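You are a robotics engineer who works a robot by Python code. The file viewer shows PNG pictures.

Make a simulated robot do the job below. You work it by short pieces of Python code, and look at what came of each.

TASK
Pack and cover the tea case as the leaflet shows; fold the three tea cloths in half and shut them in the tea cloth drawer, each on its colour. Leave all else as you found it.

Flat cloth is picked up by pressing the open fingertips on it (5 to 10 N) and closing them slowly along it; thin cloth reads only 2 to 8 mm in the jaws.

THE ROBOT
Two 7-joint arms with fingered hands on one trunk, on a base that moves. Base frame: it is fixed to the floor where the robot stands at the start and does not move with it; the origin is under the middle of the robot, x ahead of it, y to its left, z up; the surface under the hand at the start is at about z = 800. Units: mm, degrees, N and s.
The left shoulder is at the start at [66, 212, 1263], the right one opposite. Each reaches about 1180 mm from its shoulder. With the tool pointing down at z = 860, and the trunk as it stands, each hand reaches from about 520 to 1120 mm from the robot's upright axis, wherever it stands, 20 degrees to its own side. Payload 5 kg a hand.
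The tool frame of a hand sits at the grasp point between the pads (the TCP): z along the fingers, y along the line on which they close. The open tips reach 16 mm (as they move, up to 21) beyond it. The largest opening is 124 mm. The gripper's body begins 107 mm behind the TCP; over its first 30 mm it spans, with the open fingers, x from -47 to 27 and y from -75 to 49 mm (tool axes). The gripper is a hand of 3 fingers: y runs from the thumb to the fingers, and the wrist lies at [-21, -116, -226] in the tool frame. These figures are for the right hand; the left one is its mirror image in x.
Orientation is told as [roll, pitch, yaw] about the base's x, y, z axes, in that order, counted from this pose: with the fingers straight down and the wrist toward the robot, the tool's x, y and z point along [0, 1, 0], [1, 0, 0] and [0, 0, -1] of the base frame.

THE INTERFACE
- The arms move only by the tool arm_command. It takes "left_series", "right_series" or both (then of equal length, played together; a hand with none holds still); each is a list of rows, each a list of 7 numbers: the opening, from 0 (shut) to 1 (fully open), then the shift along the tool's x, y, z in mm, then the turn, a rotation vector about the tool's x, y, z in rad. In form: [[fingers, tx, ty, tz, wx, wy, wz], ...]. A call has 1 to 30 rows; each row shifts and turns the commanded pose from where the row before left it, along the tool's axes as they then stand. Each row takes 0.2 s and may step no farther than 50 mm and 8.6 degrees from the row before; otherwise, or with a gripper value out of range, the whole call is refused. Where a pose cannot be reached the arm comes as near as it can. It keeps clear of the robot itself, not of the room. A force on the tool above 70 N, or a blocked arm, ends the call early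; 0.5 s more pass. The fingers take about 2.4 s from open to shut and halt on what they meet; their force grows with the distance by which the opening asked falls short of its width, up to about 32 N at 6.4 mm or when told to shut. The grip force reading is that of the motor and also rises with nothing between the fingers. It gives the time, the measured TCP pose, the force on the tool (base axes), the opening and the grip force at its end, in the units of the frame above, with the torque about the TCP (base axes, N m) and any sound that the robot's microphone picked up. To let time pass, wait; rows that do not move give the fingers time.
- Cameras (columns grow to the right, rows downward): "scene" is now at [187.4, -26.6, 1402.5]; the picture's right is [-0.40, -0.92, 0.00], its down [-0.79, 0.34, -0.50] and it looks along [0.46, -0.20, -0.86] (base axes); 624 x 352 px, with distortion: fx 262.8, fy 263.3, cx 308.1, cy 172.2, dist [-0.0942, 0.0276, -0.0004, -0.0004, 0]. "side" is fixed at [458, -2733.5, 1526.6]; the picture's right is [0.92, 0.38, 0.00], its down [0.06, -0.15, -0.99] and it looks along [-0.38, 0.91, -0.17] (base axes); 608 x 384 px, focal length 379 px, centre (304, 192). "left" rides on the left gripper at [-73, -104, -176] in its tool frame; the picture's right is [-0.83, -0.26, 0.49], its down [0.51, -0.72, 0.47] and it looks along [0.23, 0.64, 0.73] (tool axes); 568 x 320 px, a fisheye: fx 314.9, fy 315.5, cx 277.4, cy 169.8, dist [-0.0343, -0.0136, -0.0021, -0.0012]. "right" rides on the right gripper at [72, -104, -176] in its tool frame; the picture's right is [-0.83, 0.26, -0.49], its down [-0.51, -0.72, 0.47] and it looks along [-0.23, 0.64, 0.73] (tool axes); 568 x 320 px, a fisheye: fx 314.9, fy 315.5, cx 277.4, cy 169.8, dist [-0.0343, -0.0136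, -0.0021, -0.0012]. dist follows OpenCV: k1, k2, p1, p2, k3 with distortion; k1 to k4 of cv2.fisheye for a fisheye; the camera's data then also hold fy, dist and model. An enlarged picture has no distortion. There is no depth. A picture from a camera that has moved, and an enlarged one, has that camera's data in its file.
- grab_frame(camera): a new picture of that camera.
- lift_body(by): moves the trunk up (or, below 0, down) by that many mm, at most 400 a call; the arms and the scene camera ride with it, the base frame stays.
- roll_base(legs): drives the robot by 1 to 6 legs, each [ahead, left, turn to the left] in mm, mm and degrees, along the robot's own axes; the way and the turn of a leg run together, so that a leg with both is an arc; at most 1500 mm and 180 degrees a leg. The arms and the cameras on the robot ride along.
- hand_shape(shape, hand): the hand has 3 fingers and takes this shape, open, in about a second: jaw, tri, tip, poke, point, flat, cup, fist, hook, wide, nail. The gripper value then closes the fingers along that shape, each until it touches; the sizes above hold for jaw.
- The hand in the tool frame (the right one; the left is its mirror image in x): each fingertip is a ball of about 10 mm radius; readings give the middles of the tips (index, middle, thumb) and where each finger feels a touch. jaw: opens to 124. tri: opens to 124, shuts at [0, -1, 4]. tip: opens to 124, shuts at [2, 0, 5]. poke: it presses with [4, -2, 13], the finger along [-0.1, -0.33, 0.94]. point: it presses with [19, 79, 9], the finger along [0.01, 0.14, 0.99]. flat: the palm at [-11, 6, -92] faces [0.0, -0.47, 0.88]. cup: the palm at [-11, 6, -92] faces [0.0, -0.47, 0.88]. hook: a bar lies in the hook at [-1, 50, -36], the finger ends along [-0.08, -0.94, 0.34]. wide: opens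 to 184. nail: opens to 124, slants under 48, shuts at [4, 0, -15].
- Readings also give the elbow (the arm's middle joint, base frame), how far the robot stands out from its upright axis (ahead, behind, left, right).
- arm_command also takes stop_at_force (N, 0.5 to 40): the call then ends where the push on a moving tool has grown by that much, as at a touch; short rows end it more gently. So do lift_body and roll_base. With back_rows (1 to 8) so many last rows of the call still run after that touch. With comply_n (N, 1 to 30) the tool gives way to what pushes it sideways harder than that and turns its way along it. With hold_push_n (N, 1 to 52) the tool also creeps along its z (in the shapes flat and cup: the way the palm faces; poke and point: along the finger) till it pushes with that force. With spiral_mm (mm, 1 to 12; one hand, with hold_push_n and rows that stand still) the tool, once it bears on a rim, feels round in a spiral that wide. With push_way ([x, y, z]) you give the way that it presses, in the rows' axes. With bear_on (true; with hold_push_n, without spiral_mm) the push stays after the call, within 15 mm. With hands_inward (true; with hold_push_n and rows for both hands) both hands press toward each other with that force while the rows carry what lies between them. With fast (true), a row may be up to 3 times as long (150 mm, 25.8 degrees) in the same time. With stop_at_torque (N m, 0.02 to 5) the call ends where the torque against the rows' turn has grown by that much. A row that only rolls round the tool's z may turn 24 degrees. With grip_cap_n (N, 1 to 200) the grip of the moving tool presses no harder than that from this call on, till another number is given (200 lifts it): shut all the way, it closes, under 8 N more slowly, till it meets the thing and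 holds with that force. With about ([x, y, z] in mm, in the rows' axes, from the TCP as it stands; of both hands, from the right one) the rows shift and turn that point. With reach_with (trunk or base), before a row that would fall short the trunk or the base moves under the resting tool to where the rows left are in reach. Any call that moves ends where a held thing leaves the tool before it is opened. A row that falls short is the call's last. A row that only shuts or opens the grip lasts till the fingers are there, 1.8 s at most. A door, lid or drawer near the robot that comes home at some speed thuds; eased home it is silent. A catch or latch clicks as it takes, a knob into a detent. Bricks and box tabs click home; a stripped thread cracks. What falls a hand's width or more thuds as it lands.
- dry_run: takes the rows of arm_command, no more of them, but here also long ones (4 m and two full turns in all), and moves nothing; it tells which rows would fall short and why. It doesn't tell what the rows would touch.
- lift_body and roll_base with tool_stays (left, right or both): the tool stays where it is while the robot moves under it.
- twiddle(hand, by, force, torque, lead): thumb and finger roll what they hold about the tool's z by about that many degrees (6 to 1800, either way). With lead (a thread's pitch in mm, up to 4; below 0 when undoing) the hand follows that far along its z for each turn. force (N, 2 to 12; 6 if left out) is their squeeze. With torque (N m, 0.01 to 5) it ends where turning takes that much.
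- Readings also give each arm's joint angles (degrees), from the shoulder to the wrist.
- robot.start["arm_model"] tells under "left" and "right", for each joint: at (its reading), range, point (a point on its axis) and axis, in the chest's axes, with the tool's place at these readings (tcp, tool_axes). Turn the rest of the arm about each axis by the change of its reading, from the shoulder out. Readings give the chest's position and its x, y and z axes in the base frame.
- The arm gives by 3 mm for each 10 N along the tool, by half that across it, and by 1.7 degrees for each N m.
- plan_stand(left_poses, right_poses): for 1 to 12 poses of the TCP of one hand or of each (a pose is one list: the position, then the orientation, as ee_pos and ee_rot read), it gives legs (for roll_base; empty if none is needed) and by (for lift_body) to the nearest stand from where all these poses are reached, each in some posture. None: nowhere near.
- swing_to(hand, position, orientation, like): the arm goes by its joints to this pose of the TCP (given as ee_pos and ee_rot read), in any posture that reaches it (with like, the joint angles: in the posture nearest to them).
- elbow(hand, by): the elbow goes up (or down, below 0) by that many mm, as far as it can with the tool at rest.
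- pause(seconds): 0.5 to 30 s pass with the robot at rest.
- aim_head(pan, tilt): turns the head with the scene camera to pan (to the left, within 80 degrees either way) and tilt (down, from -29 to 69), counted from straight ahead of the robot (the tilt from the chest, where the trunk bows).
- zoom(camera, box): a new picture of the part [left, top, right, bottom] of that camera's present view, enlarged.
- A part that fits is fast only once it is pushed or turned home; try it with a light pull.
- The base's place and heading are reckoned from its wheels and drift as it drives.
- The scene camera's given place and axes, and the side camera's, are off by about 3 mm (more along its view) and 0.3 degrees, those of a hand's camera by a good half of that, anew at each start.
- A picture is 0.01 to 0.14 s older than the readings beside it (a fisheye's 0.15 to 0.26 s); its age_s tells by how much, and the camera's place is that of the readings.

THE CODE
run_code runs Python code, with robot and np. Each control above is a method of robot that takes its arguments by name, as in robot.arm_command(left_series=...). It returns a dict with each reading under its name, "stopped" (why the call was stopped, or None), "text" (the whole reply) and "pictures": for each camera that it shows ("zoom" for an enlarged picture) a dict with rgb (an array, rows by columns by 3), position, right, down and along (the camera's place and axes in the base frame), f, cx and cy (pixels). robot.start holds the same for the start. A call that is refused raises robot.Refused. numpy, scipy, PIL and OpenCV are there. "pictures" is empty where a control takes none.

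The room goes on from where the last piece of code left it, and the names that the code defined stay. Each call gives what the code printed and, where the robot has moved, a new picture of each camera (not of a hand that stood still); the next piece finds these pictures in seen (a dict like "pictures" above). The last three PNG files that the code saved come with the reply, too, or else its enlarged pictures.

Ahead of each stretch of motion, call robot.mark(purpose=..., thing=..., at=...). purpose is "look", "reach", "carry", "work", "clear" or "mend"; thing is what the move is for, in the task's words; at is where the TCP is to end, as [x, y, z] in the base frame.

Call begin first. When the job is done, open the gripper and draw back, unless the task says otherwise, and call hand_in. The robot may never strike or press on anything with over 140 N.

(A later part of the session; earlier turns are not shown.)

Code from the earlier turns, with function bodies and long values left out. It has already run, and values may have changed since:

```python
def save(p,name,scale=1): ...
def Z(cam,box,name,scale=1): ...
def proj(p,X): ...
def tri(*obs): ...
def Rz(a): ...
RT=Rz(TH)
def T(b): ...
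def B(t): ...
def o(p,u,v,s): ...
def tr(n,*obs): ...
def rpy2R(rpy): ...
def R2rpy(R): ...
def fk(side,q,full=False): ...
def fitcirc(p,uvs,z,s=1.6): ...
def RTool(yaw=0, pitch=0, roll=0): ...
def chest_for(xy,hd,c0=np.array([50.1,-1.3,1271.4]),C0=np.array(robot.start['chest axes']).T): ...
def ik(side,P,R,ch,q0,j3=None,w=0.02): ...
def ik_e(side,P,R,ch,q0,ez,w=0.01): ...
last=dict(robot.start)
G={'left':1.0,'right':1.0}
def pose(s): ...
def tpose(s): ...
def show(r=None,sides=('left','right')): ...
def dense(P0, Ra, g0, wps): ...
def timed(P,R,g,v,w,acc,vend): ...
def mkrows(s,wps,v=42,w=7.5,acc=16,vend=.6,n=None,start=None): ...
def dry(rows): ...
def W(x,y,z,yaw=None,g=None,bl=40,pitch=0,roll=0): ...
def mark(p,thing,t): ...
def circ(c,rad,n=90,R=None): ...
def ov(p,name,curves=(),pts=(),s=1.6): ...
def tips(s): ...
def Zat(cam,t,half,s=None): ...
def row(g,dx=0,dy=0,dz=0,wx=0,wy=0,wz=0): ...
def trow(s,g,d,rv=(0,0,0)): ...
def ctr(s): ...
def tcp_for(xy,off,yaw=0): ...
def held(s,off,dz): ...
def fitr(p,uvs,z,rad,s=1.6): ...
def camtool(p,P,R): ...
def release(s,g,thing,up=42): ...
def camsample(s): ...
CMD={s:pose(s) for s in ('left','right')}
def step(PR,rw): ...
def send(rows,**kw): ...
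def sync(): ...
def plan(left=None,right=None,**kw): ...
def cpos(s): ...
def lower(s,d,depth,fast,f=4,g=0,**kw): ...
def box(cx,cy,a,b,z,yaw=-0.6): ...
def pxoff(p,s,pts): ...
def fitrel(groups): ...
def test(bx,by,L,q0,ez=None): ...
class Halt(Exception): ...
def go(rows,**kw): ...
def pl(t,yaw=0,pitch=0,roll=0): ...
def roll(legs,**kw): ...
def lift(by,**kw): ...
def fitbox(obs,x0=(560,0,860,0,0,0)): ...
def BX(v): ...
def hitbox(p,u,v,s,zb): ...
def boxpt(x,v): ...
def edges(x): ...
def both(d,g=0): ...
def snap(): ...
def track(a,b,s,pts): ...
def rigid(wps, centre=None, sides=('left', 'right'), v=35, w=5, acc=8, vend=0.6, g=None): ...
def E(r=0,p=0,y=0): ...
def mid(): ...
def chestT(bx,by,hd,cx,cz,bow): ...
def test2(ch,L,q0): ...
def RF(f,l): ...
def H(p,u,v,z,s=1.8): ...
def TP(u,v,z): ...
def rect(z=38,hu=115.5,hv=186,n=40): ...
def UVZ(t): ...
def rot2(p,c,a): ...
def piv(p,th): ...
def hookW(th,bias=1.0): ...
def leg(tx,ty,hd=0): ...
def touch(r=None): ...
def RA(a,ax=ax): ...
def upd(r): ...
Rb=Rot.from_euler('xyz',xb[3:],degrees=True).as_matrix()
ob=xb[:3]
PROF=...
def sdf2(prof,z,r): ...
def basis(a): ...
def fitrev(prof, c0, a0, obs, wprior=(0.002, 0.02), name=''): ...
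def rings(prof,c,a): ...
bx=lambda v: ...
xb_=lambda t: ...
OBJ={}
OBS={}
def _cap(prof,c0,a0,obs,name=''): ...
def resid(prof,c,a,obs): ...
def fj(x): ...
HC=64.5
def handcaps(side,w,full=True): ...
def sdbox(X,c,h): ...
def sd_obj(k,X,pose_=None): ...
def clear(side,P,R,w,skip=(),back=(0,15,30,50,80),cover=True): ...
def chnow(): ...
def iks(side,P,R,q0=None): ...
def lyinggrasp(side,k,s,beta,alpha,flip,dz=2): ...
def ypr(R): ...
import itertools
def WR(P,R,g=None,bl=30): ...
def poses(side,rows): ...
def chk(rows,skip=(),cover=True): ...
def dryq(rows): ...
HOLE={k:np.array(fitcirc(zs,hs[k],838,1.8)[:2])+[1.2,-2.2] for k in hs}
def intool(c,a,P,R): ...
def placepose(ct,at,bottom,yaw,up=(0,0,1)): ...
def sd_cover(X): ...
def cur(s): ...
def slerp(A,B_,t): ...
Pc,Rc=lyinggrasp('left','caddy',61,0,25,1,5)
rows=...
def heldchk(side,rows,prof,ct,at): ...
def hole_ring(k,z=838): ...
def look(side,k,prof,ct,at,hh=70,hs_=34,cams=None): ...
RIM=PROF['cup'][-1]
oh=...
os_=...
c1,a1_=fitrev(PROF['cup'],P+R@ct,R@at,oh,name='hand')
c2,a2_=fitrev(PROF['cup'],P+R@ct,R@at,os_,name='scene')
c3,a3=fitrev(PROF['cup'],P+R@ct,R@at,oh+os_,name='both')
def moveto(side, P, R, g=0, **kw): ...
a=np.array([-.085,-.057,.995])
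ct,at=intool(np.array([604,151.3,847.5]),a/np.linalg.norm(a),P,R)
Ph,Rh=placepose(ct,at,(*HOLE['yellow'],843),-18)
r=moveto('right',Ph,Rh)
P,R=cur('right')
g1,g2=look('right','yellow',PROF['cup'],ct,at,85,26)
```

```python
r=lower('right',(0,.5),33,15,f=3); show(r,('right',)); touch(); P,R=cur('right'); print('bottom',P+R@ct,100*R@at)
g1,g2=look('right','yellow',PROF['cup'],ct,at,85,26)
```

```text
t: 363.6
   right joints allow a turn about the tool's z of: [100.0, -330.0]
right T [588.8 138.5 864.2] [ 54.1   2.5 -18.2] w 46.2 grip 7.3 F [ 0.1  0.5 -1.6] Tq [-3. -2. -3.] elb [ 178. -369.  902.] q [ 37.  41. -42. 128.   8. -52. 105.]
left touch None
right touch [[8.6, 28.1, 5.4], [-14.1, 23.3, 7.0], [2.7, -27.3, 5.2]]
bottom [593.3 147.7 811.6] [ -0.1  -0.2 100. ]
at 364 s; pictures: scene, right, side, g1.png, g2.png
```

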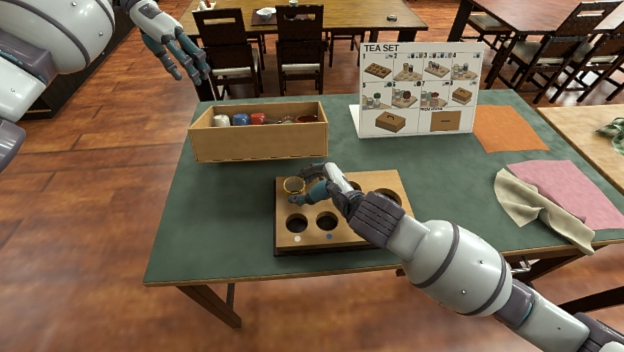

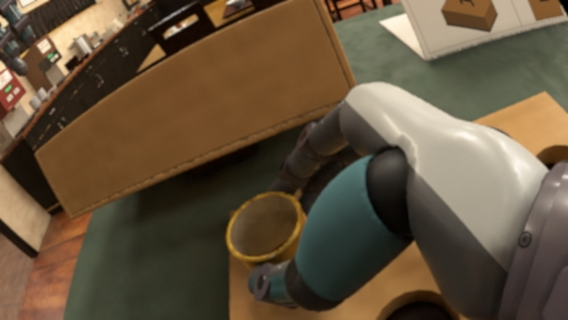

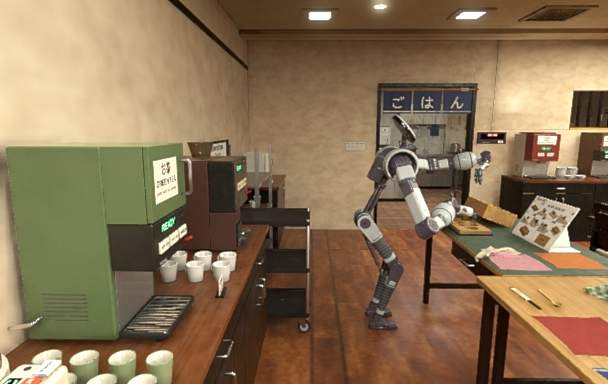

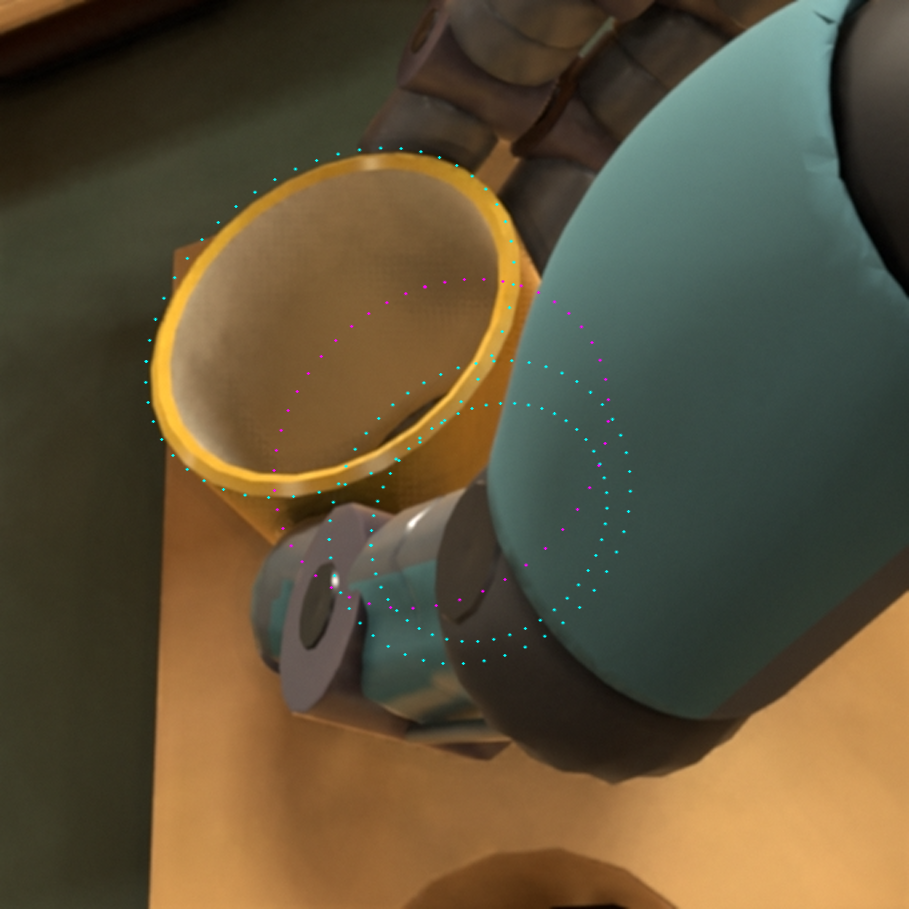

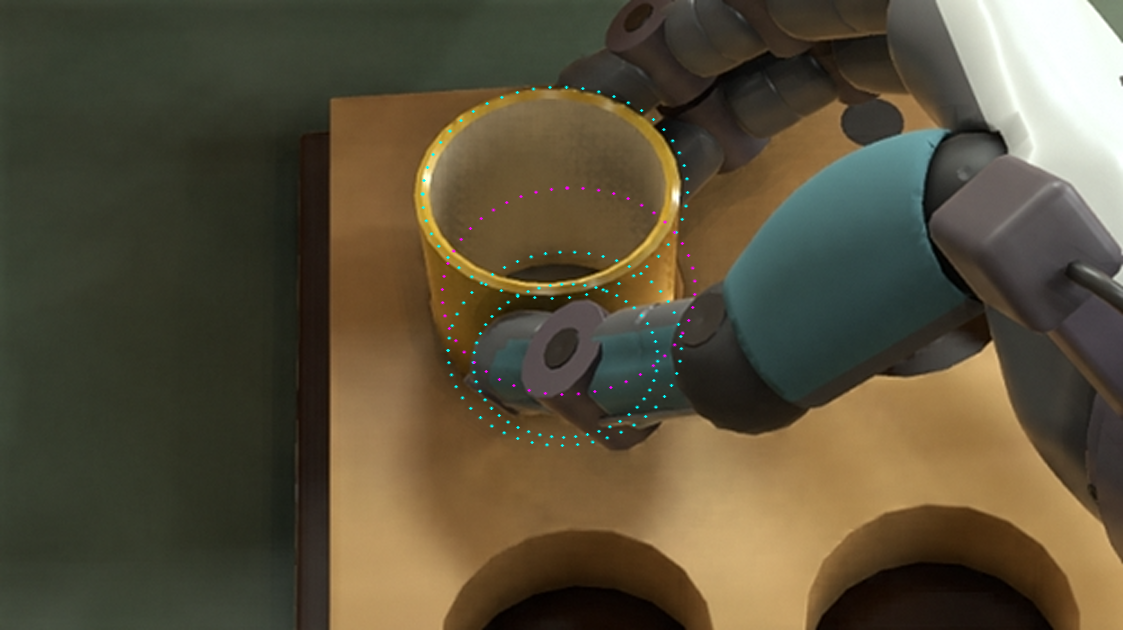

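```python
r=release('right',.55,'yellow cup'); show(r,('right',)); touch()
OBJ['yellow']=(np.array([*HOLE['yellow'],812.]),np.array([0,0,1.]))
for side,flip in (('right',-1),('left',1)):
    res=[]
    for s_,beta,alpha,dz,off in itertools.product((44,49),(5,15,25,32),(30,42,55),(2,6),(0,4)):
        P,R=lyinggrasp(side,'black',s_,beta,alpha,flip,dz); P=P-R[:,1]*off
        c=clear(side,P,R,67,skip=('caddy','black'),back=(0,20,50)); res.append((min(c.values()),s_,beta,alpha,dz,off,c))
    res.sort(key=lambda x:-x[0])
    for x in res[:3]+[x for x in res if x[3]==42][:2]+[x for x in res if x[3]==55][:2]:
        P,R=lyinggrasp(side,'black',*x[1:4],flip,x[4]); q,e,pts=iks(side,P,R); print(side,x,P.round(0),ypr(R),round(e),q.round(0))
```

```text
t: 365.3
   right joints allow a turn about the tool's z of: [100.0, -330.0]
right T [588.9 138.4 864.1] [ 54.1   2.5 -18.2] w 70.0 grip 0.0 F [-0.   0.4  0.3] Tq [-3.  1.  1.] elb [ 178. -369.  902.] q [ 37.  41. -42. 128.   8. -52. 105.]
left touch None
right touch None
right (-1.4, 49, 25, 30, 6, 0, {'cover': 0.5, 'pot': 9.6, 'lid': -1.4}) [829. 204. 870.] [ 12.  -8. -36.] 0 [ 73.  10. -55.  87.  -2. -96.  88.]
right (-2.4, 44, 25, 30, 6, 0, {'cover': 0.1, 'pot': 14.0, 'lid': -2.4}) [832. 208. 868.] [ 12.  -8. -36.] 0 [ 73.   9. -55.  86.  -2. -95.  88.]
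right (-2.5, 49, 25, 30, 6, 4, {'cover': -1.2, 'pot': 9.8, 'lid': -2.5}) [829. 204. 870.] [ 12.  -8. -36.] 0 [ 73.  10. -55.  87.  -2. -96.  88.]
right (-4.4, 49, 25, 42, 6, 0, {'cover': 0.2, 'pot': 3.1, 'lid': -4.4}) [828. 203. 870.] [ 24.  -8. -36.] 0 [ 68.  14. -52.  93.  -4. -86.  93.]
right (-5.5, 44, 25, 42, 6, 0, {'cover': -0.1, 'pot': 6.8, 'lid': -5.5}) [831. 207. 868.] [ 24.  -8. -36.] 0 [ 68.  13. -52.  92.  -4. -86.  93.]
right (-15.1, 49, 15, 55, 6, 0, {'cover': -14.2, 'pot': -13.2, 'lid': -15.1}) [828. 201. 869.] [ 37.   1. -39.] 0 [ 64.  16. -47.  95.   1. -78. 102.]
right (-15.6, 49, 15, 55, 6, 4, {'cover': -15.0, 'pot': -13.6, 'lid': -15.6}) [828. 201. 869.] [ 37.   1. -39.] 0 [ 64.  16. -47.  95.   1. -78. 102.]
left (0.5, 49, 25, 30, 6, 0, {'cover': 0.5, 'pot': 17.8, 'lid': 0.8}) [829. 204. 870.] [ 12.  -8. -36.] 0 [ 67.  22. -41.  93.  31. -65.   1.]
left (-0.3, 44, 25, 30, 6, 0, {'cover': 0.1, 'pot': 21.9, 'lid': -0.3}) [832. 208. 868.] [ 12.  -8. -36.] 0 [ 64.  19. -35.  92.  29. -67.  -4.]
left (-0.9, 49, 25, 42, 6, 0, {'cover': 0.2, 'pot': 10.3, 'lid': -0.9}) [828. 203. 870.] [ 24.  -8. -36.] 0 [ 68.  23. -47.  96.  18. -66.   6.]
left (-0.9, 49, 25, 42, 6, 0, {'cover': 0.2, 'pot': 10.3, 'lid': -0.9}) [828. 203. 870.] [ 24.  -8. -36.] 0 [ 68.  23. -47.  96.  18. -66.   6.]
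left (-1.9, 44, 25, 42, 6, 0, {'cover': -0.1, 'pot': 13.6, 'lid': -1.9}) [831. 207. 868.] [ 24.  -8. -36.] 0 [ 68.  23. -47.  95.  19. -66.   5.]
left (-10.1, 49, 15, 55, 6, 0, {'cover': 1.3, 'pot': -6.4, 'lid': -10.1}) [828. 201. 869.] [ 37.   1. -39.] 0 [ 73.  22. -56.  94.  12. -74.   1.]
left (-10.5, 49, 15, 55, 6, 4, {'cover': -0.6, 'pot': -7.4, 'lid': -10.5}) [828. 201. 869.] [ 37.   1. -39.] 0 [ 73.  22. -56.  94.  12. -74.   1.]
at 365 s; pictures: scene, right, side
```

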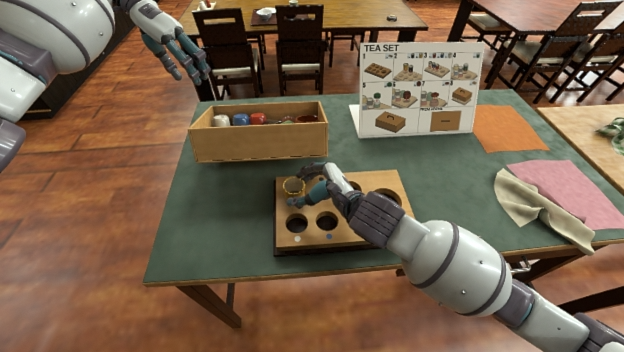

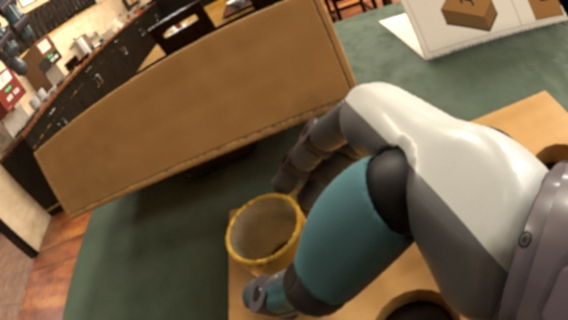

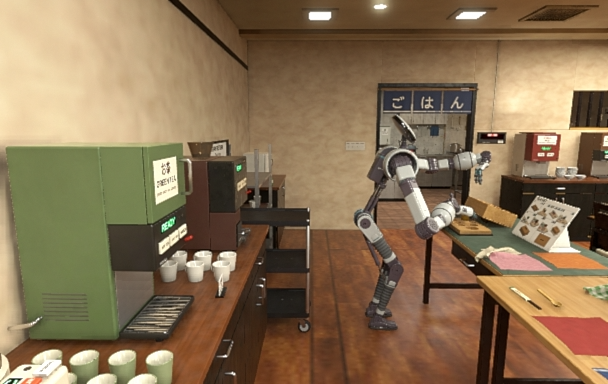

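```python
sync(); G['right']=.55
P,R=cur('right')
rows=plan(right=[WR(P-R[:,2]*20+[0,0,35],R,.56,20),WR((600,40,1000),slerp(R,RT.T@RTool(-5,20),.6),.6,80),W(770,-20,1085,-5,.62,pitch=22)],left=[WR((770,330,1085),Rc,.57,60),WR(Pc-Rc[:,2]*150,Rc,.57,50),WR(Pc-Rc[:,2]*65,Rc,.57)])
chk(rows); dryq(rows)
mark('reach','green caddy',Pc)
r=go(rows); show(r)
g1=Zat('right',OBJ['caddy'][0]+OBJ['caddy'][1]*40,70); ov(g1,'g1.png',[rings(PROF[k if k in PROF else 'cup'],*OBJ[k]) for k in ('caddy','black','pot')],tips('left'))
g2=Zat('left',OBJ['caddy'][0]+OBJ['caddy'][1]*50,75); ov(g2,'g2.png',[rings(PROF[k if k in PROF else 'cup'],*OBJ[k]) for k in ('caddy','black')],tips('left'))
```

```text
left 14 rows; nearest {'cover': (11.0, 14)}
right 14 rows; nearest {'yellow': (4.2, 1)}
hand to hand 134 row 10
{'left': 14, 'right': 14} ['every row is in reach']
   t: 368.6
   left joints allow a turn about the tool's z of: [80.0, -250.0]
   right joints allow a turn about the tool's z of: [110.0, -130.0]
left T [778.7 210.1 956.3] [   5.7  -13.  -125.1] w 72.1 grip 0.0 F [-0.2 -0.3  0.1] Tq [4. 2. 2.] elb [ 465.  515. 1129.] q [ 96.  22. -63.  57. 115. -95. -95.]
right T [ 767.   -19.5 1086.7] [ 0.2 21.8 -5. ] w 75.3 grip 0.0 F [ 0.8 -0.5  0.4] Tq [ 1.  3. -1.] elb [ 452. -330. 1170.] q [  99.   38.  -56.   92.   64. -104.   51.]
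at 369 s; pictures: scene, right, left, side, g1.png, g2.png
```

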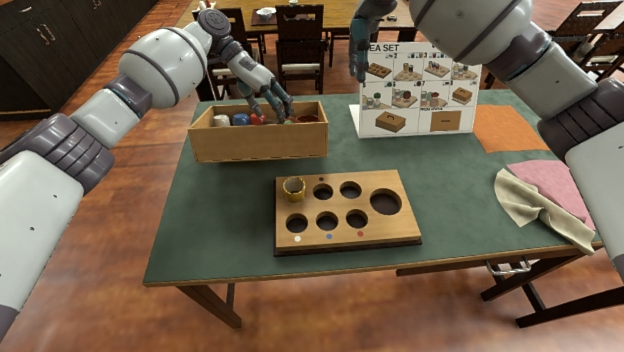

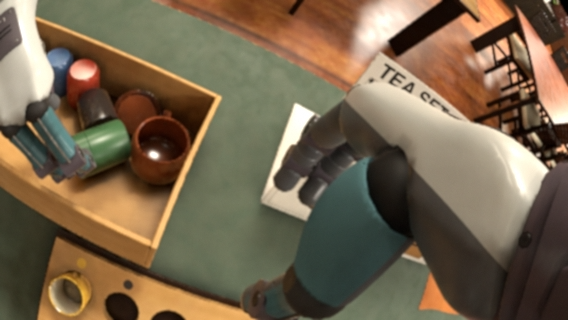

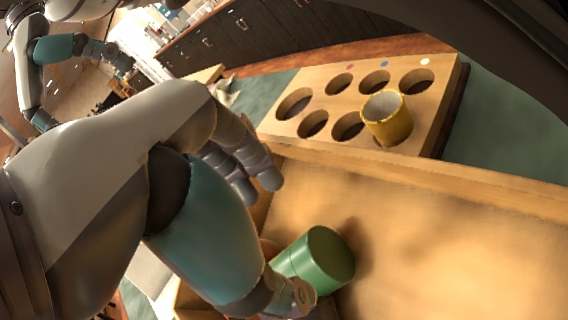

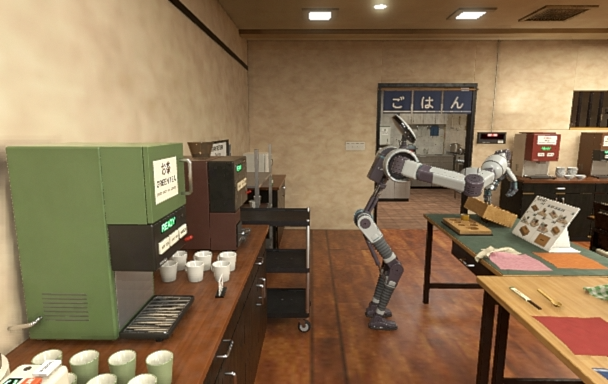

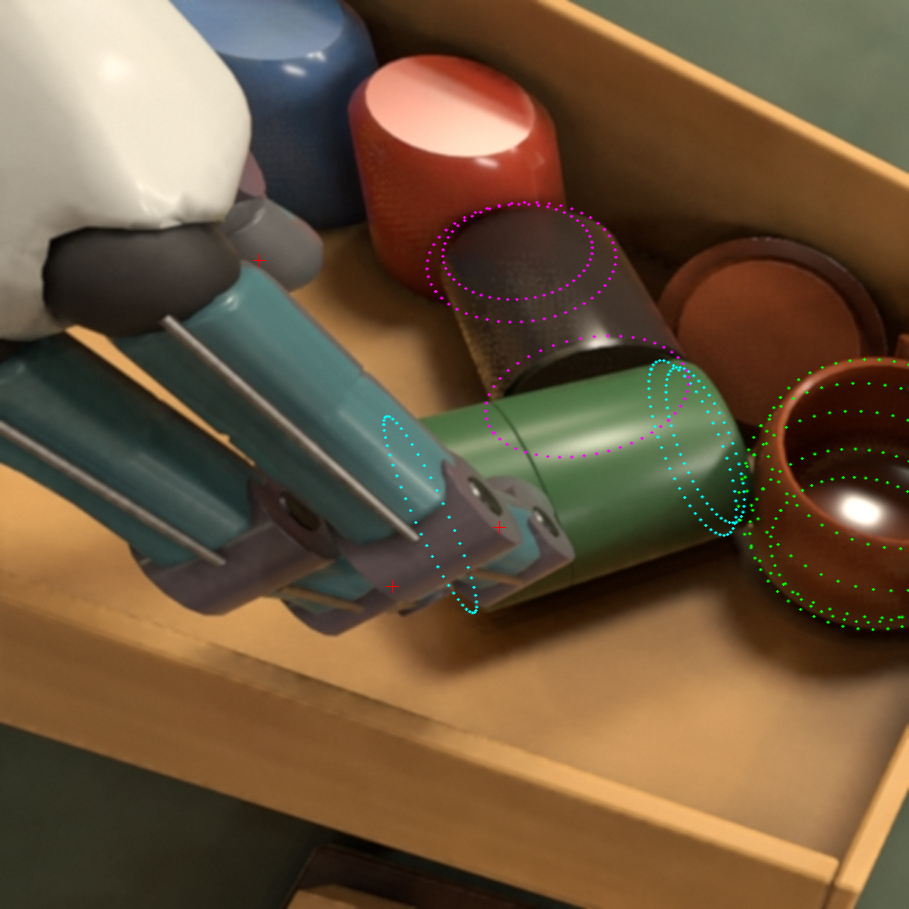

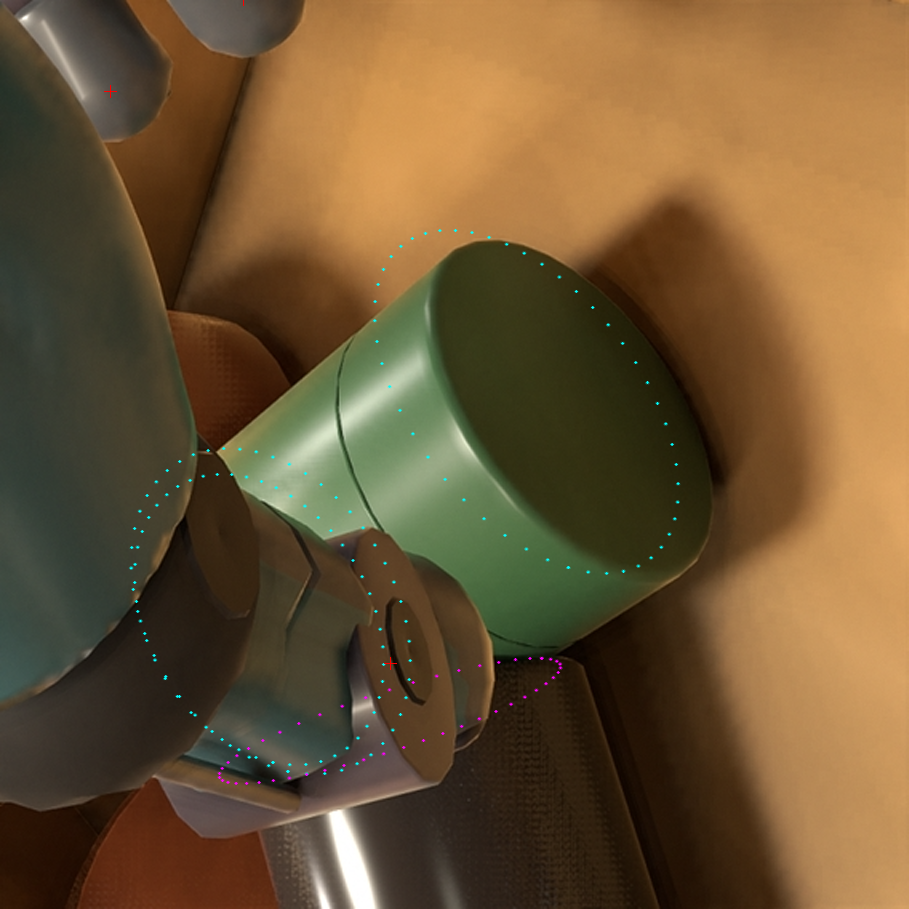

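```python
old=OBJ['caddy']; PROF['caddy']=[(0,26),(4,29),(73.5,29),(75,27.5)]
oL=[(g2,1.6,[(222,449),(290,385),(350,337),(440,262),(490,240),(560,262),(640,330),(695,420),(713,500),(698,560),(640,598),(560,647)]),(g2,1.6,[(434,300),(440,370),(480,460),(550,540),(630,582)],(75,27.5))]
oR=[(g1,1.6,[(430,416),(520,395),(620,371),(680,362),(720,395),(752,470),(745,525),(660,556),(580,583)])]
for nme,ob_ in (('L',oL),('L+R',oL+oR),('L+oldL',oL+[OBS['caddy'][0]]),('all',oL+oR+OBS['caddy'])):
    c,a=fitrev(PROF['caddy'],*old,ob_,wprior=(.002,.1),name=nme); print('    shift at grasp (tool)',Rc.T@(c+a*61-old[0]-old[1]*61),'box',xb_(c+a*37))
```

```text
L bottom [816.9, 157.6, 864.5] axis [-0.707, 0.638, 0.307] rms 0.34 max 0.9
    shift at grasp (tool) [-4.4 -1.5  6.1] box [ -5.5 -57.4  28.8]
L+R bottom [820.2, 158.9, 866.9] axis [-0.74, 0.613, 0.276] rms 2.05 max 5.9
    shift at grasp (tool) [-3.4 -1.9  5.6] box [ -4.  -56.9  30.6]
L+oldL bottom [819.2, 157.1, 866.1] axis [-0.731, 0.625, 0.273] rms 1.31 max 3.3
    shift at grasp (tool) [-3.2 -1.1  6.9] box [ -4.3 -58.3  29.6]
all bottom [821.6, 157.2, 866.9] axis [-0.751, 0.609, 0.257] rms 1.67 max 4.2
    shift at grasp (tool) [-1.7 -1.   7.3] box [ -2.8 -58.9  30.3]
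at 369 s; pictures: none, as the robot has not moved
```

```python
for k in ('white','blue','red','black','pot','lid'): OBJ[k]=(OBJ[k][0]-np.array([-.2,1.3,5.5])*.75,OBJ[k][1])
def sd_cover(X):
    q=(X-ob)@Rb
    return np.min([sdbox(q,np.array(c),np.array(h_)) for c,h_ in [((0,0,-1),(112.5,183,3)),((109.5,0,48),(3,183,52)),((-109.5,0,48),(3,183,52)),((0,180,48),(112.5,3,52)),((0,-180,48),(112.5,3,52))]],0)
OBJ['caddy']=fitrev(PROF['caddy'],*old,oL,wprior=(.002,.1),name='caddy')
Pc=OBJ['caddy'][0]+OBJ['caddy'][1]*58-Rc[:,2]*3; print(Pc,clear('left',Pc,Rc,70,skip=('caddy',)))
CMD['left']=pose('left')
rows=plan(left=[WR(Pc-Rc[:,2]*35,Rc,.565,5),WR(Pc,Rc,.565)],v=10,acc=4)
r=send(rows,stop_at_force=3); show(r,('left',)); touch(); print('left to go',Rc.T@(Pc-cur('left')[0]))
if not r['stopped']:
    r=go({'left':[row(0),row(0),row(0)]},grip_cap_n=9); show(r,('left',)); touch()
g2=Zat('left',OBJ['caddy'][0]+OBJ['caddy'][1]*55,85); ov(g2,'g2.png',[rings(PROF['caddy'],*OBJ['caddy'])],tips('left'))
```

```text
caddy bottom [816.9, 157.6, 864.5] axis [-0.707, 0.638, 0.307] rms 0.34 max 0.9
[776.1 195.3 885.2] {'cover': 6.9, 'black': 3.6}
   t: 372.1
   left joints allow a turn about the tool's z of: [80.0, -250.0]
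left T [778.  197.6 887.8] [   6.1  -12.6 -125.1] w 71.0 grip 0.1 F [ 0.2 -0.7  0.4] Tq [ 2. -4.  1.] elb [ 457.  501. 1096.] q [ 92.  20. -65.  54. 113. -92. -99.]
left touch None
right touch None
left to go [-0.5  2.4  3.1]
   t: 373.9
   left joints allow a turn about the tool's z of: [80.0, -250.0]
left T [776.7 196.2 887.4] [   6.1  -12.6 -125.2] w 52.5 grip 9.3 F [-0.7 -1.8  0.1] Tq [-5. -0. -6.] elb [ 457.  501. 1098.] q [ 92.  20. -65.  54. 113. -92. -99.]
left touch [[-7.6, 28.1, 5.4], [15.4, 28.0, 6.2], [0.1, -29.9, 2.6]]
right touch None
at 374 s; pictures: scene, left, side, g2.png
```

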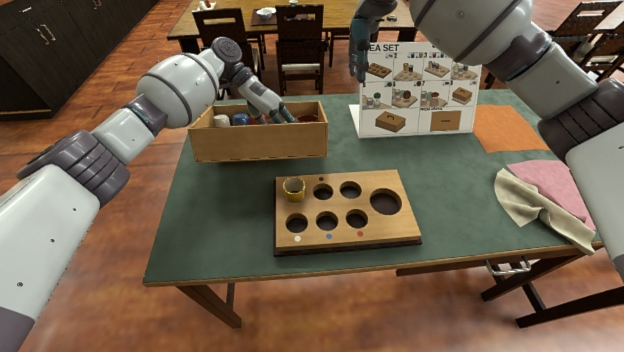

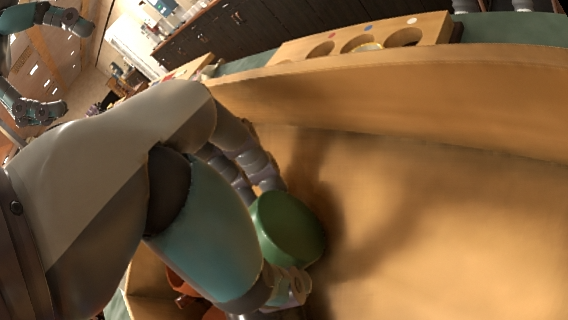

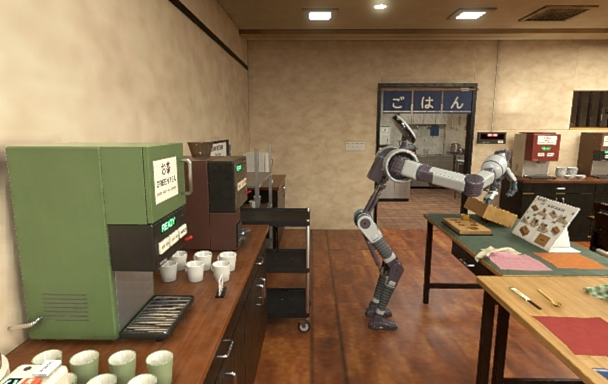

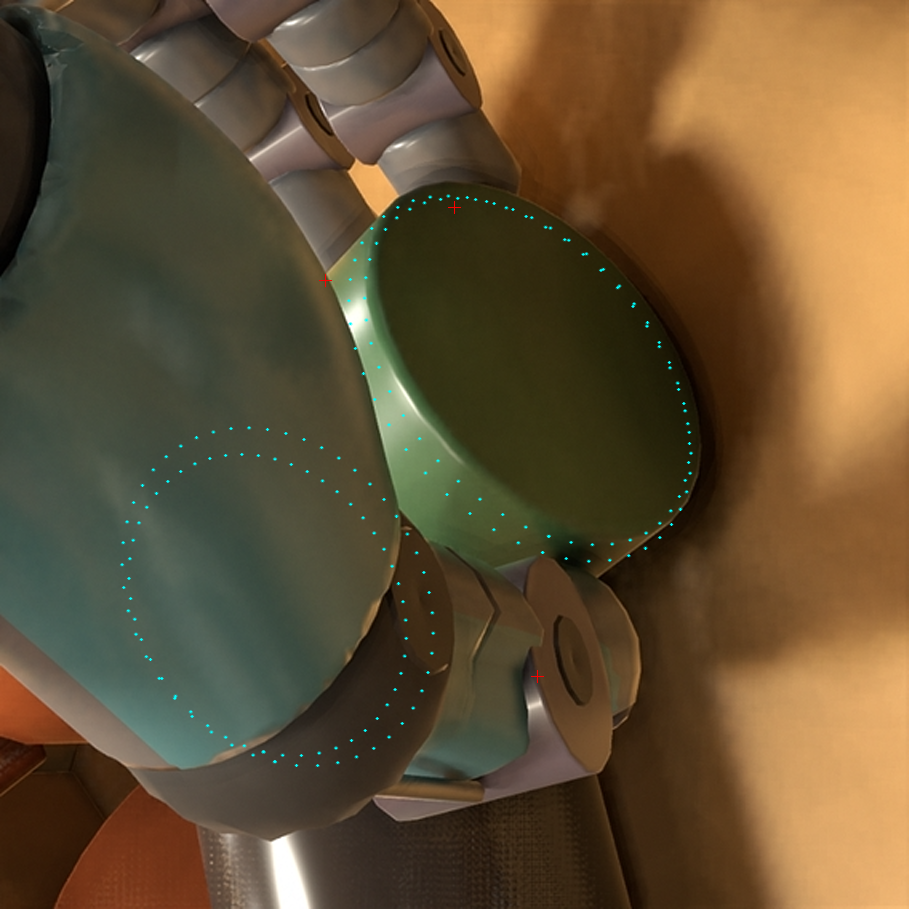

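```python
P,R=cur('left'); ob_=[(g2,1.6,[(330,273),(375,218),(410,190),(460,182),(540,205),(630,280),(690,380),(700,460),(685,510),(600,575)]),(g2,1.6,[(375,270),(395,350),(450,445),(540,520),(620,540)],(75,27.5))]
c,a=fitrev(PROF['caddy'],*OBJ.pop('caddy'),ob_,wprior=(.05,.1),name='caddy'); ct,at=intool(c,a,P,R); print(ct,at*100)
for yaw in (-30,-10,15):
    Ps,Rs=placepose(ct,at,(560,370,800),yaw); q,e,pts=iks('left',Ps,Rs,[60,30,-40,100,30,-40,-40]); print(yaw,Ps.round(0),ypr(Rs),clear('left',Ps,Rs,57,back=(0,)),round(e),q.round(0),pts[3].round(0),pts[5].round(0))
Ps,Rs=placepose(ct,at,(560,370,812),0)
sync(); G['left']=0; P0,R0c=cur('left')
rows=plan(left=[WR(P0-R[:,2]*20+R[:,1]*2,R0c,0,8),WR(P0+Rb[:,2]*70-R[:,2]*70,R0c,0,40),WR((730,290,1085),slerp(R0c,Rs,.3),0,60),WR((585,360,1020),slerp(R0c,Rs,.8),0,60),WR(Ps+[0,0,45],Rs,0,15),WR(Ps,Rs,0)],v=32,w=6)
chk(rows); heldchk('left',rows,PROF['caddy'],ct,at); dryq(rows)
```

```text
caddy bottom [815.2, 159.3, 868.0] axis [-0.709, 0.647, 0.281] rms 0.30 max 0.5
[50.2  3.6 26.2] [-91.5  -5.7 -40. ]
-30 [562. 374. 857.] [-66.   3. -30.] {'cover': 14.4} 0 [ 37.  41. -12.  93. 109. -77.  -0.] [132. 654. 912.] [573. 616. 934.]
-10 [560. 374. 857.] [-66.   3. -10.] {} 0 [ 24.  39.  -1. 105.  99. -61.  12.] [ 49. 641. 888.] [488. 605. 934.]
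15 [559. 374. 857.] [-66.   3.  15.] {} 0 [ 13.  22.  12. 119.  70. -55.  31.] [-33. 521. 824.] [395. 553. 934.]
left 30 rows; nearest {'cover': (11.9, 1), 'black': (10.0, 1)}
hand to hand 155 row 4
held {'cover': (10.3, 1), 'black': (2.2, 1), 'pot': (11.3, 1), 'lid': (16.8, 1)}
{'left': 30} ['every row is in reach']
at 374 s; pictures: scene, side
```

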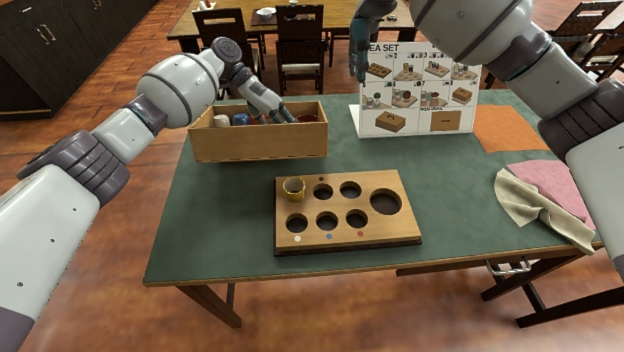

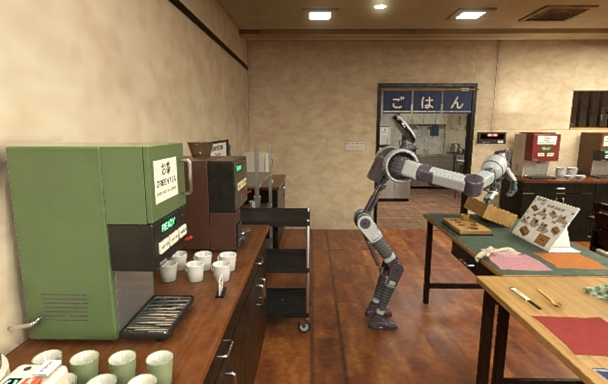

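```python
Ps,Rs=placepose(ct,at,(560,370,814),-15)
rows=plan(left=[WR(P0-R[:,2]*20+R[:,1]*2,R0c,0,8),WR(P0+Rb[:,2]*70-R[:,2]*70,R0c,0,40),WR((730,290,1085),slerp(R0c,Rs,.3),0,60),WR((585,360,1020),slerp(R0c,Rs,.8),0,60),WR(Ps+[0,0,45],Rs,0,15),WR(Ps,Rs,0)],v=32,w=6)
mark('mend','green caddy',Ps-[0,0,14])
r=go(rows); show(r,('left',)); touch()
g1,g2=look('left',None,PROF['caddy'],ct,at,90,30)
g3=Z('right',[40,40,200,200],'g3.png',1.6)
```

```text
t: 379.9
   left joints allow a turn about the tool's z of: [160.0, -190.0]
left T [562.5 374.7 871.1] [-66.4   3.5 -14.9] w 52.1 grip 8.3 F [-0.2  0.7 -0.6] Tq [ 2. -1. -1.] elb [ 136.  785. 1106.] q [ 58.  70. -60. 103. 147. -35. -16.]
left touch [[-7.3, 27.8, 4.5], [15.5, 27.3, 6.2], [0.5, -29.9, 4.1]]
right touch None
at 380 s; pictures: scene, left, side, g1.png, g2.png, g3.png
```

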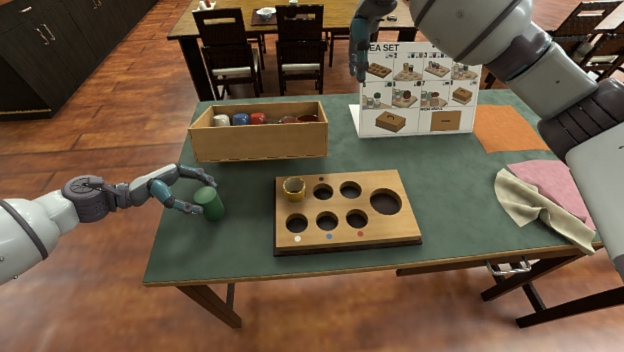

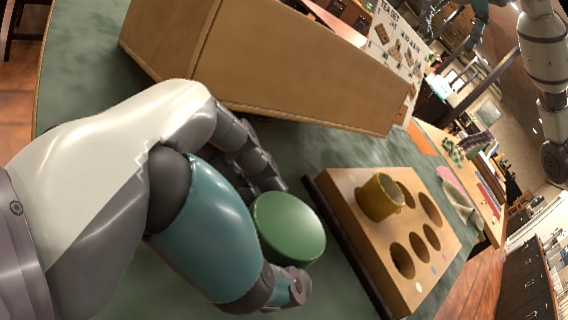

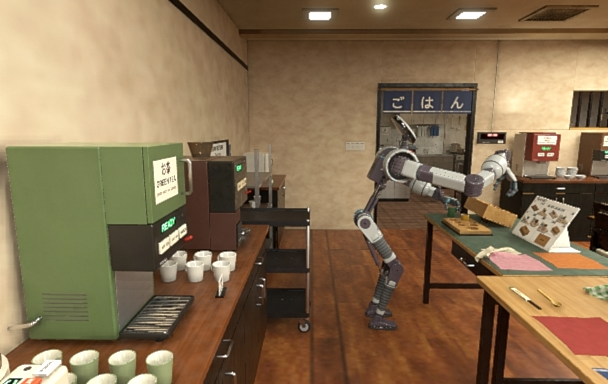

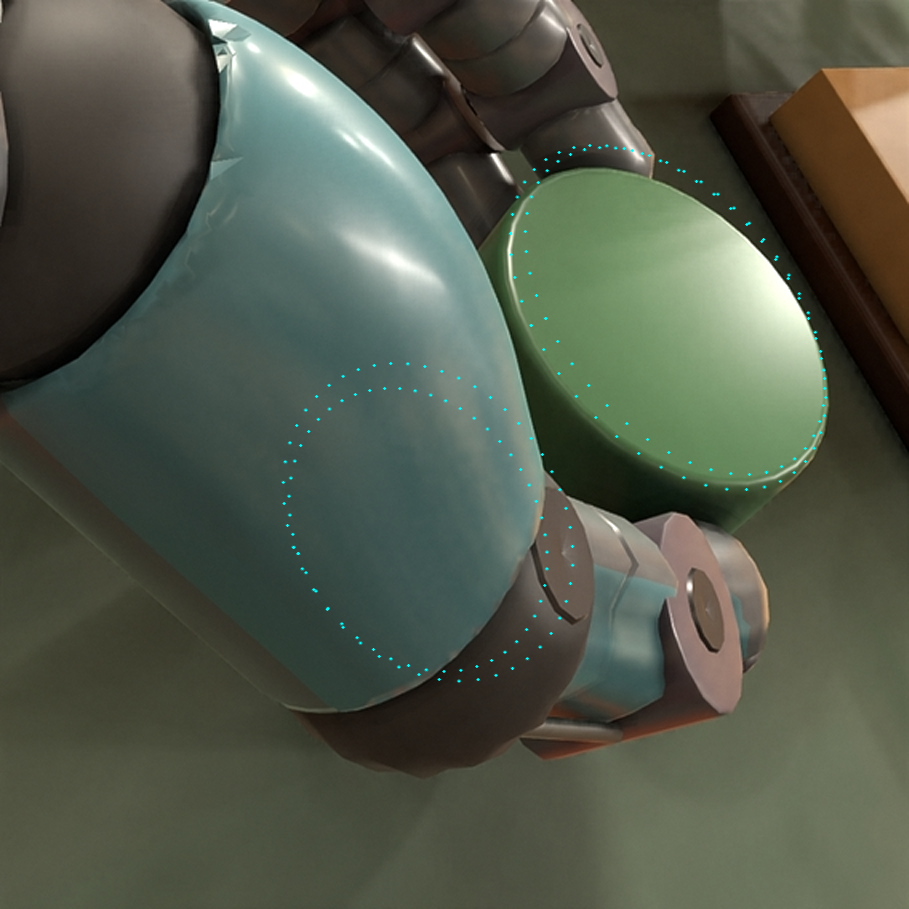

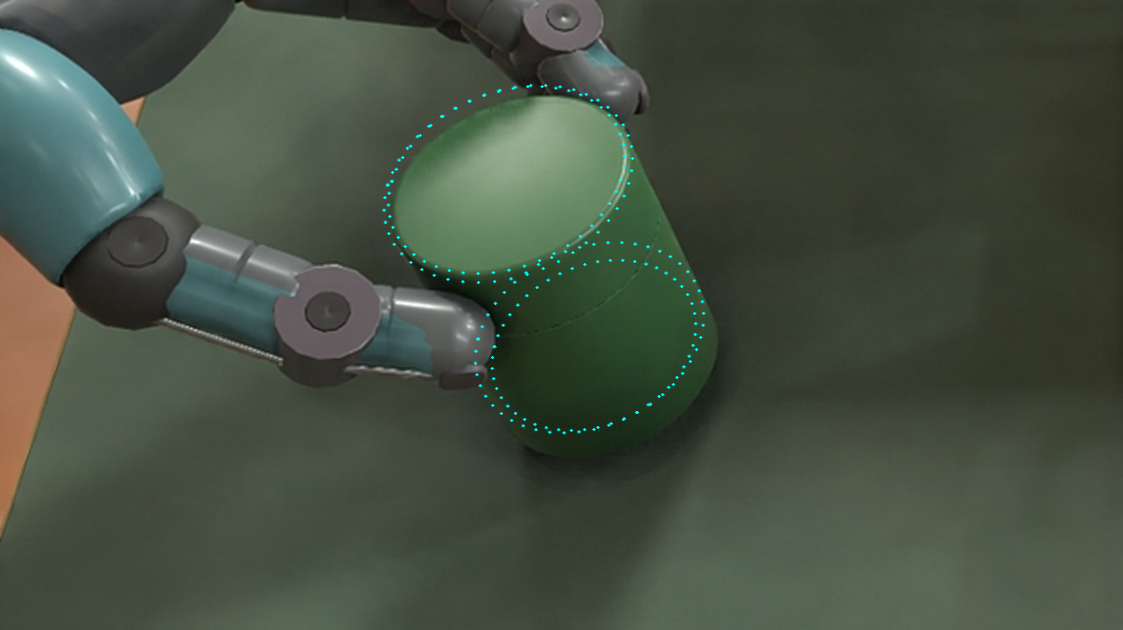

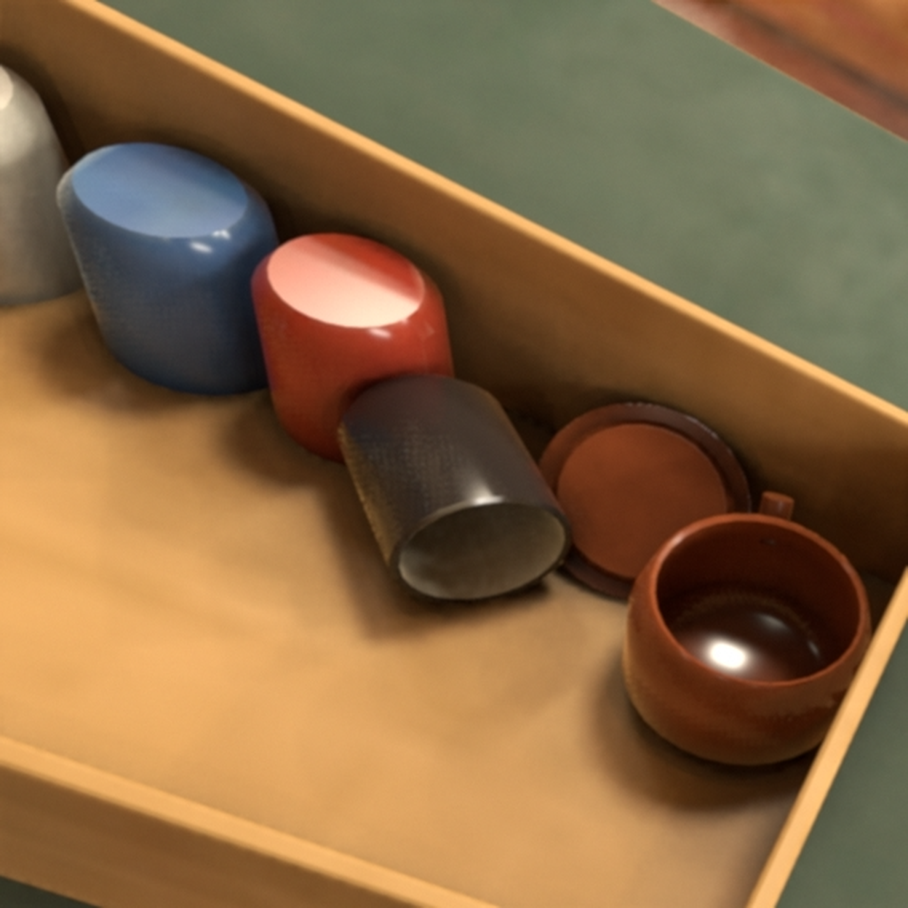

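```python
r=lower('left',(0,0),22,0,f=3); show(r,('left',)); P,R=cur('left'); print('bottom',P+R@ct)
assert r['stopped']
r=release('left',.6,'green caddy'); show(r,('left',)); touch()
g2=Zat('scene',(560,370,840),30); save(g2,'g2.png',1.8)
ob_=[(g3,1.6,[(392,560),(410,525),(470,501),(540,507),(570,535),(555,572),(480,599),(420,594)],RIM),(g3,1.6,[(340,435),(365,505),(355,398),(410,375),(470,382),(497,398),(535,465)])]
OBJ['black']=fitrev(PROF['cup'],*OBJ['black'],ob_+OBS['black'][:1],name='black'); print(xb_(OBJ['black'][0]),100*Rb.T@OBJ['black'][1])
```

```text
STOPPED stopped in row 5 (left hand): the force on the tool changed by as much as was asked; the commanded pose now lies on the row's line, as far along as the tool got
   t: 381.5
   left joints allow a turn about the tool's z of: [160.0, -190.0]
   stopped in row 5 (left hand): the force on the tool changed by as much as was asked; the commanded pose now lies on the row's line, as far along as the tool got
left T [561.4 373.7 864.8] [-66.3   3.4 -14.9] w 52.6 grip 9.0 F [ 0.5 -0.4  0.7] Tq [-2.  2.  3.] elb [ 136.  786. 1108.] q [ 57.  70. -59. 103. 147. -35. -16.]
bottom [560.6 370.  808.2]
   t: 382.8
   left joints allow a turn about the tool's z of: [160.0, -190.0]
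left T [561.4 373.8 864.8] [-66.3   3.7 -14.8] w 74.3 grip 0.0 F [-0.3  0.4  0.4] Tq [ 3. -3.  3.] elb [ 136.  786. 1108.] q [ 57.  70. -59. 103. 147. -35. -16.]
left touch None
right touch None
black bottom [860.2, 240.2, 844.4] axis [-0.605, -0.734, 0.308] rms 1.12 max 2.7
[72.1 -0.2 24.8] [-69.4 -71.7   6.5]
at 383 s; pictures: scene, left, side, g2.png
```

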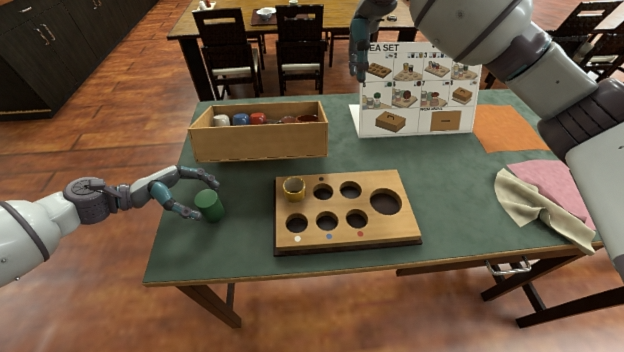

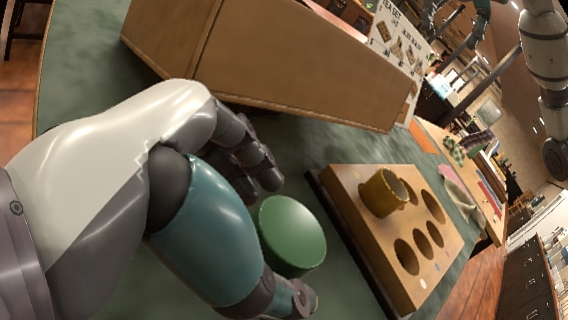

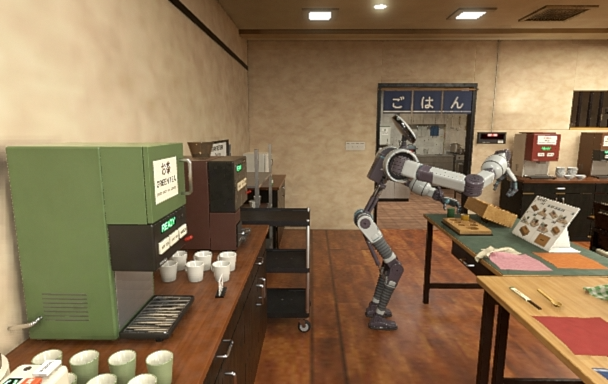

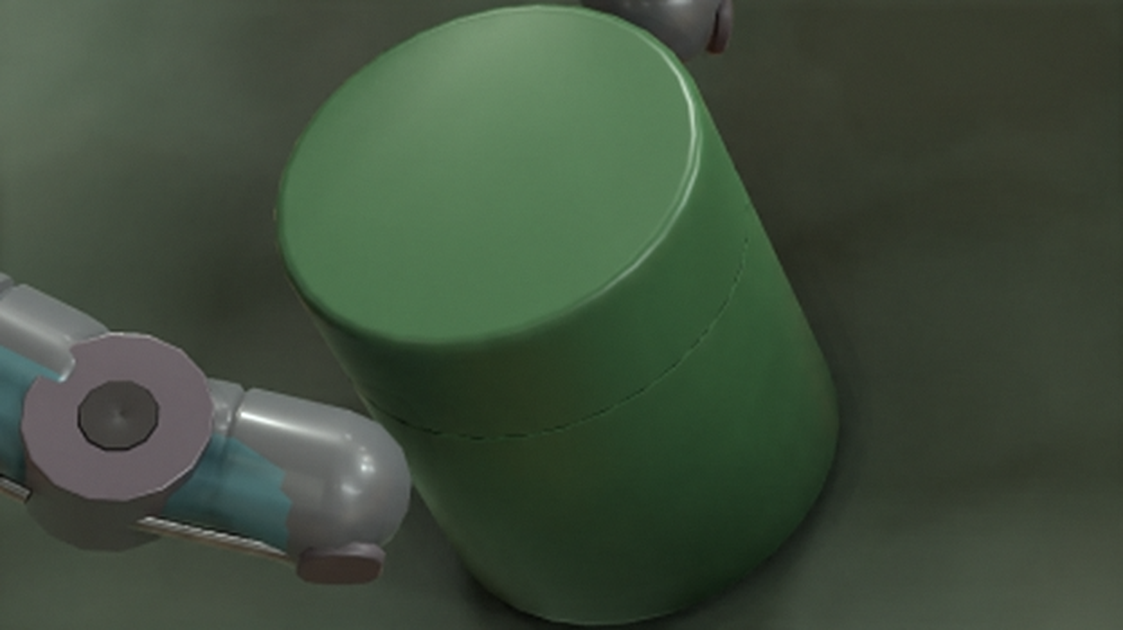

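```python
ob_=[(g2,1.8,[(276,215),(300,130),(400,43),(540,4),(650,32),(700,90),(750,200),(825,365),(840,430),(800,525),(700,603),(590,627),(490,598),(440,530),(330,335)])]
for hh in (75,79,82,85):
    pr=[(0,27),(2,29),(hh-1.5,29),(hh,27.5)]; fitrev(pr,(560,370,800),(0,0,1),ob_,wprior=(.002,5),name=str(hh))
OBJ['caddy']=(np.array([560,370,800.]),np.array([0,0,1.])); PROF['caddy']=[(0,27),(2,29),(80.5,29),(82,27.5)]
res=[]
for s_,beta,alpha,dz,off in itertools.product((46,50),(18,23,28),(32,40),(2,5),(0,3)):
    P,R=lyinggrasp('left','black',s_,beta,alpha,1,dz); P=P-R[:,1]*off
    c=clear('left',P,R,67,skip=('black',),back=(0,20,50)); res.append((min(c.values()),s_,beta,alpha,dz,off,c))
res.sort(key=lambda x:-x[0]); print(*res[:5],sep='\n')
Pk,Rk=lyinggrasp('left','black',48,25,38,1,4)
sync(); G['left']=.6; P,R=cur('left')
rows=plan(left=[WR(P-R[:,2]*15+[0,0,50],R,.6,20),WR((600,330,1030),slerp(R,Rk,.5),.57,70),WR(Pk-Rk[:,2]*175,Rk,.55,60),WR(Pk-Rk[:,2]*60,Rk,.545)],right=[W(800,-45,1100,-5,.62,pitch=25)],w=6)
chk(rows); dryq(rows)
```

```text
75 bottom [553.7, 367.7, 808.4] axis [0.0, -0.0, 1.0] rms 0.45 max 1.4
79 bottom [560.9, 372.1, 795.3] axis [0.0, -0.0, 1.0] rms 0.29 max 0.7
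82 bottom [565.7, 375.1, 786.4] axis [0.0, -0.001, 1.0] rms 0.40 max 0.8
85 bottom [570.4, 378.1, 777.5] axis [0.0, -0.001, 1.0] rms 0.62 max 1.2
(-2.1, 50, 23, 32, 5, 0, {'cover': 0.5, 'pot': 14.7, 'lid': -2.1})
(-2.9, 46, 23, 32, 5, 0, {'cover': 0.2, 'pot': 18.1, 'lid': -2.9})
(-2.9, 50, 23, 32, 5, 3, {'cover': -0.7, 'pot': 15.5, 'lid': -2.9})
(-3.0, 50, 28, 32, 5, 0, {'cover': -3.0, 'pot': 17.6, 'lid': 1.6})
(-3.1, 50, 23, 40, 5, 0, {'cover': 0.4, 'pot': 9.3, 'lid': -3.1})
left 22 rows; nearest {'cover': (12.5, 21), 'caddy': (8.4, 1), 'pot': (22.2, 22)}
right 22 rows; nearest {}
hand to hand 146 row 18
{'left': 22, 'right': 22} ['every row is in reach']
at 383 s; pictures: scene, side
```

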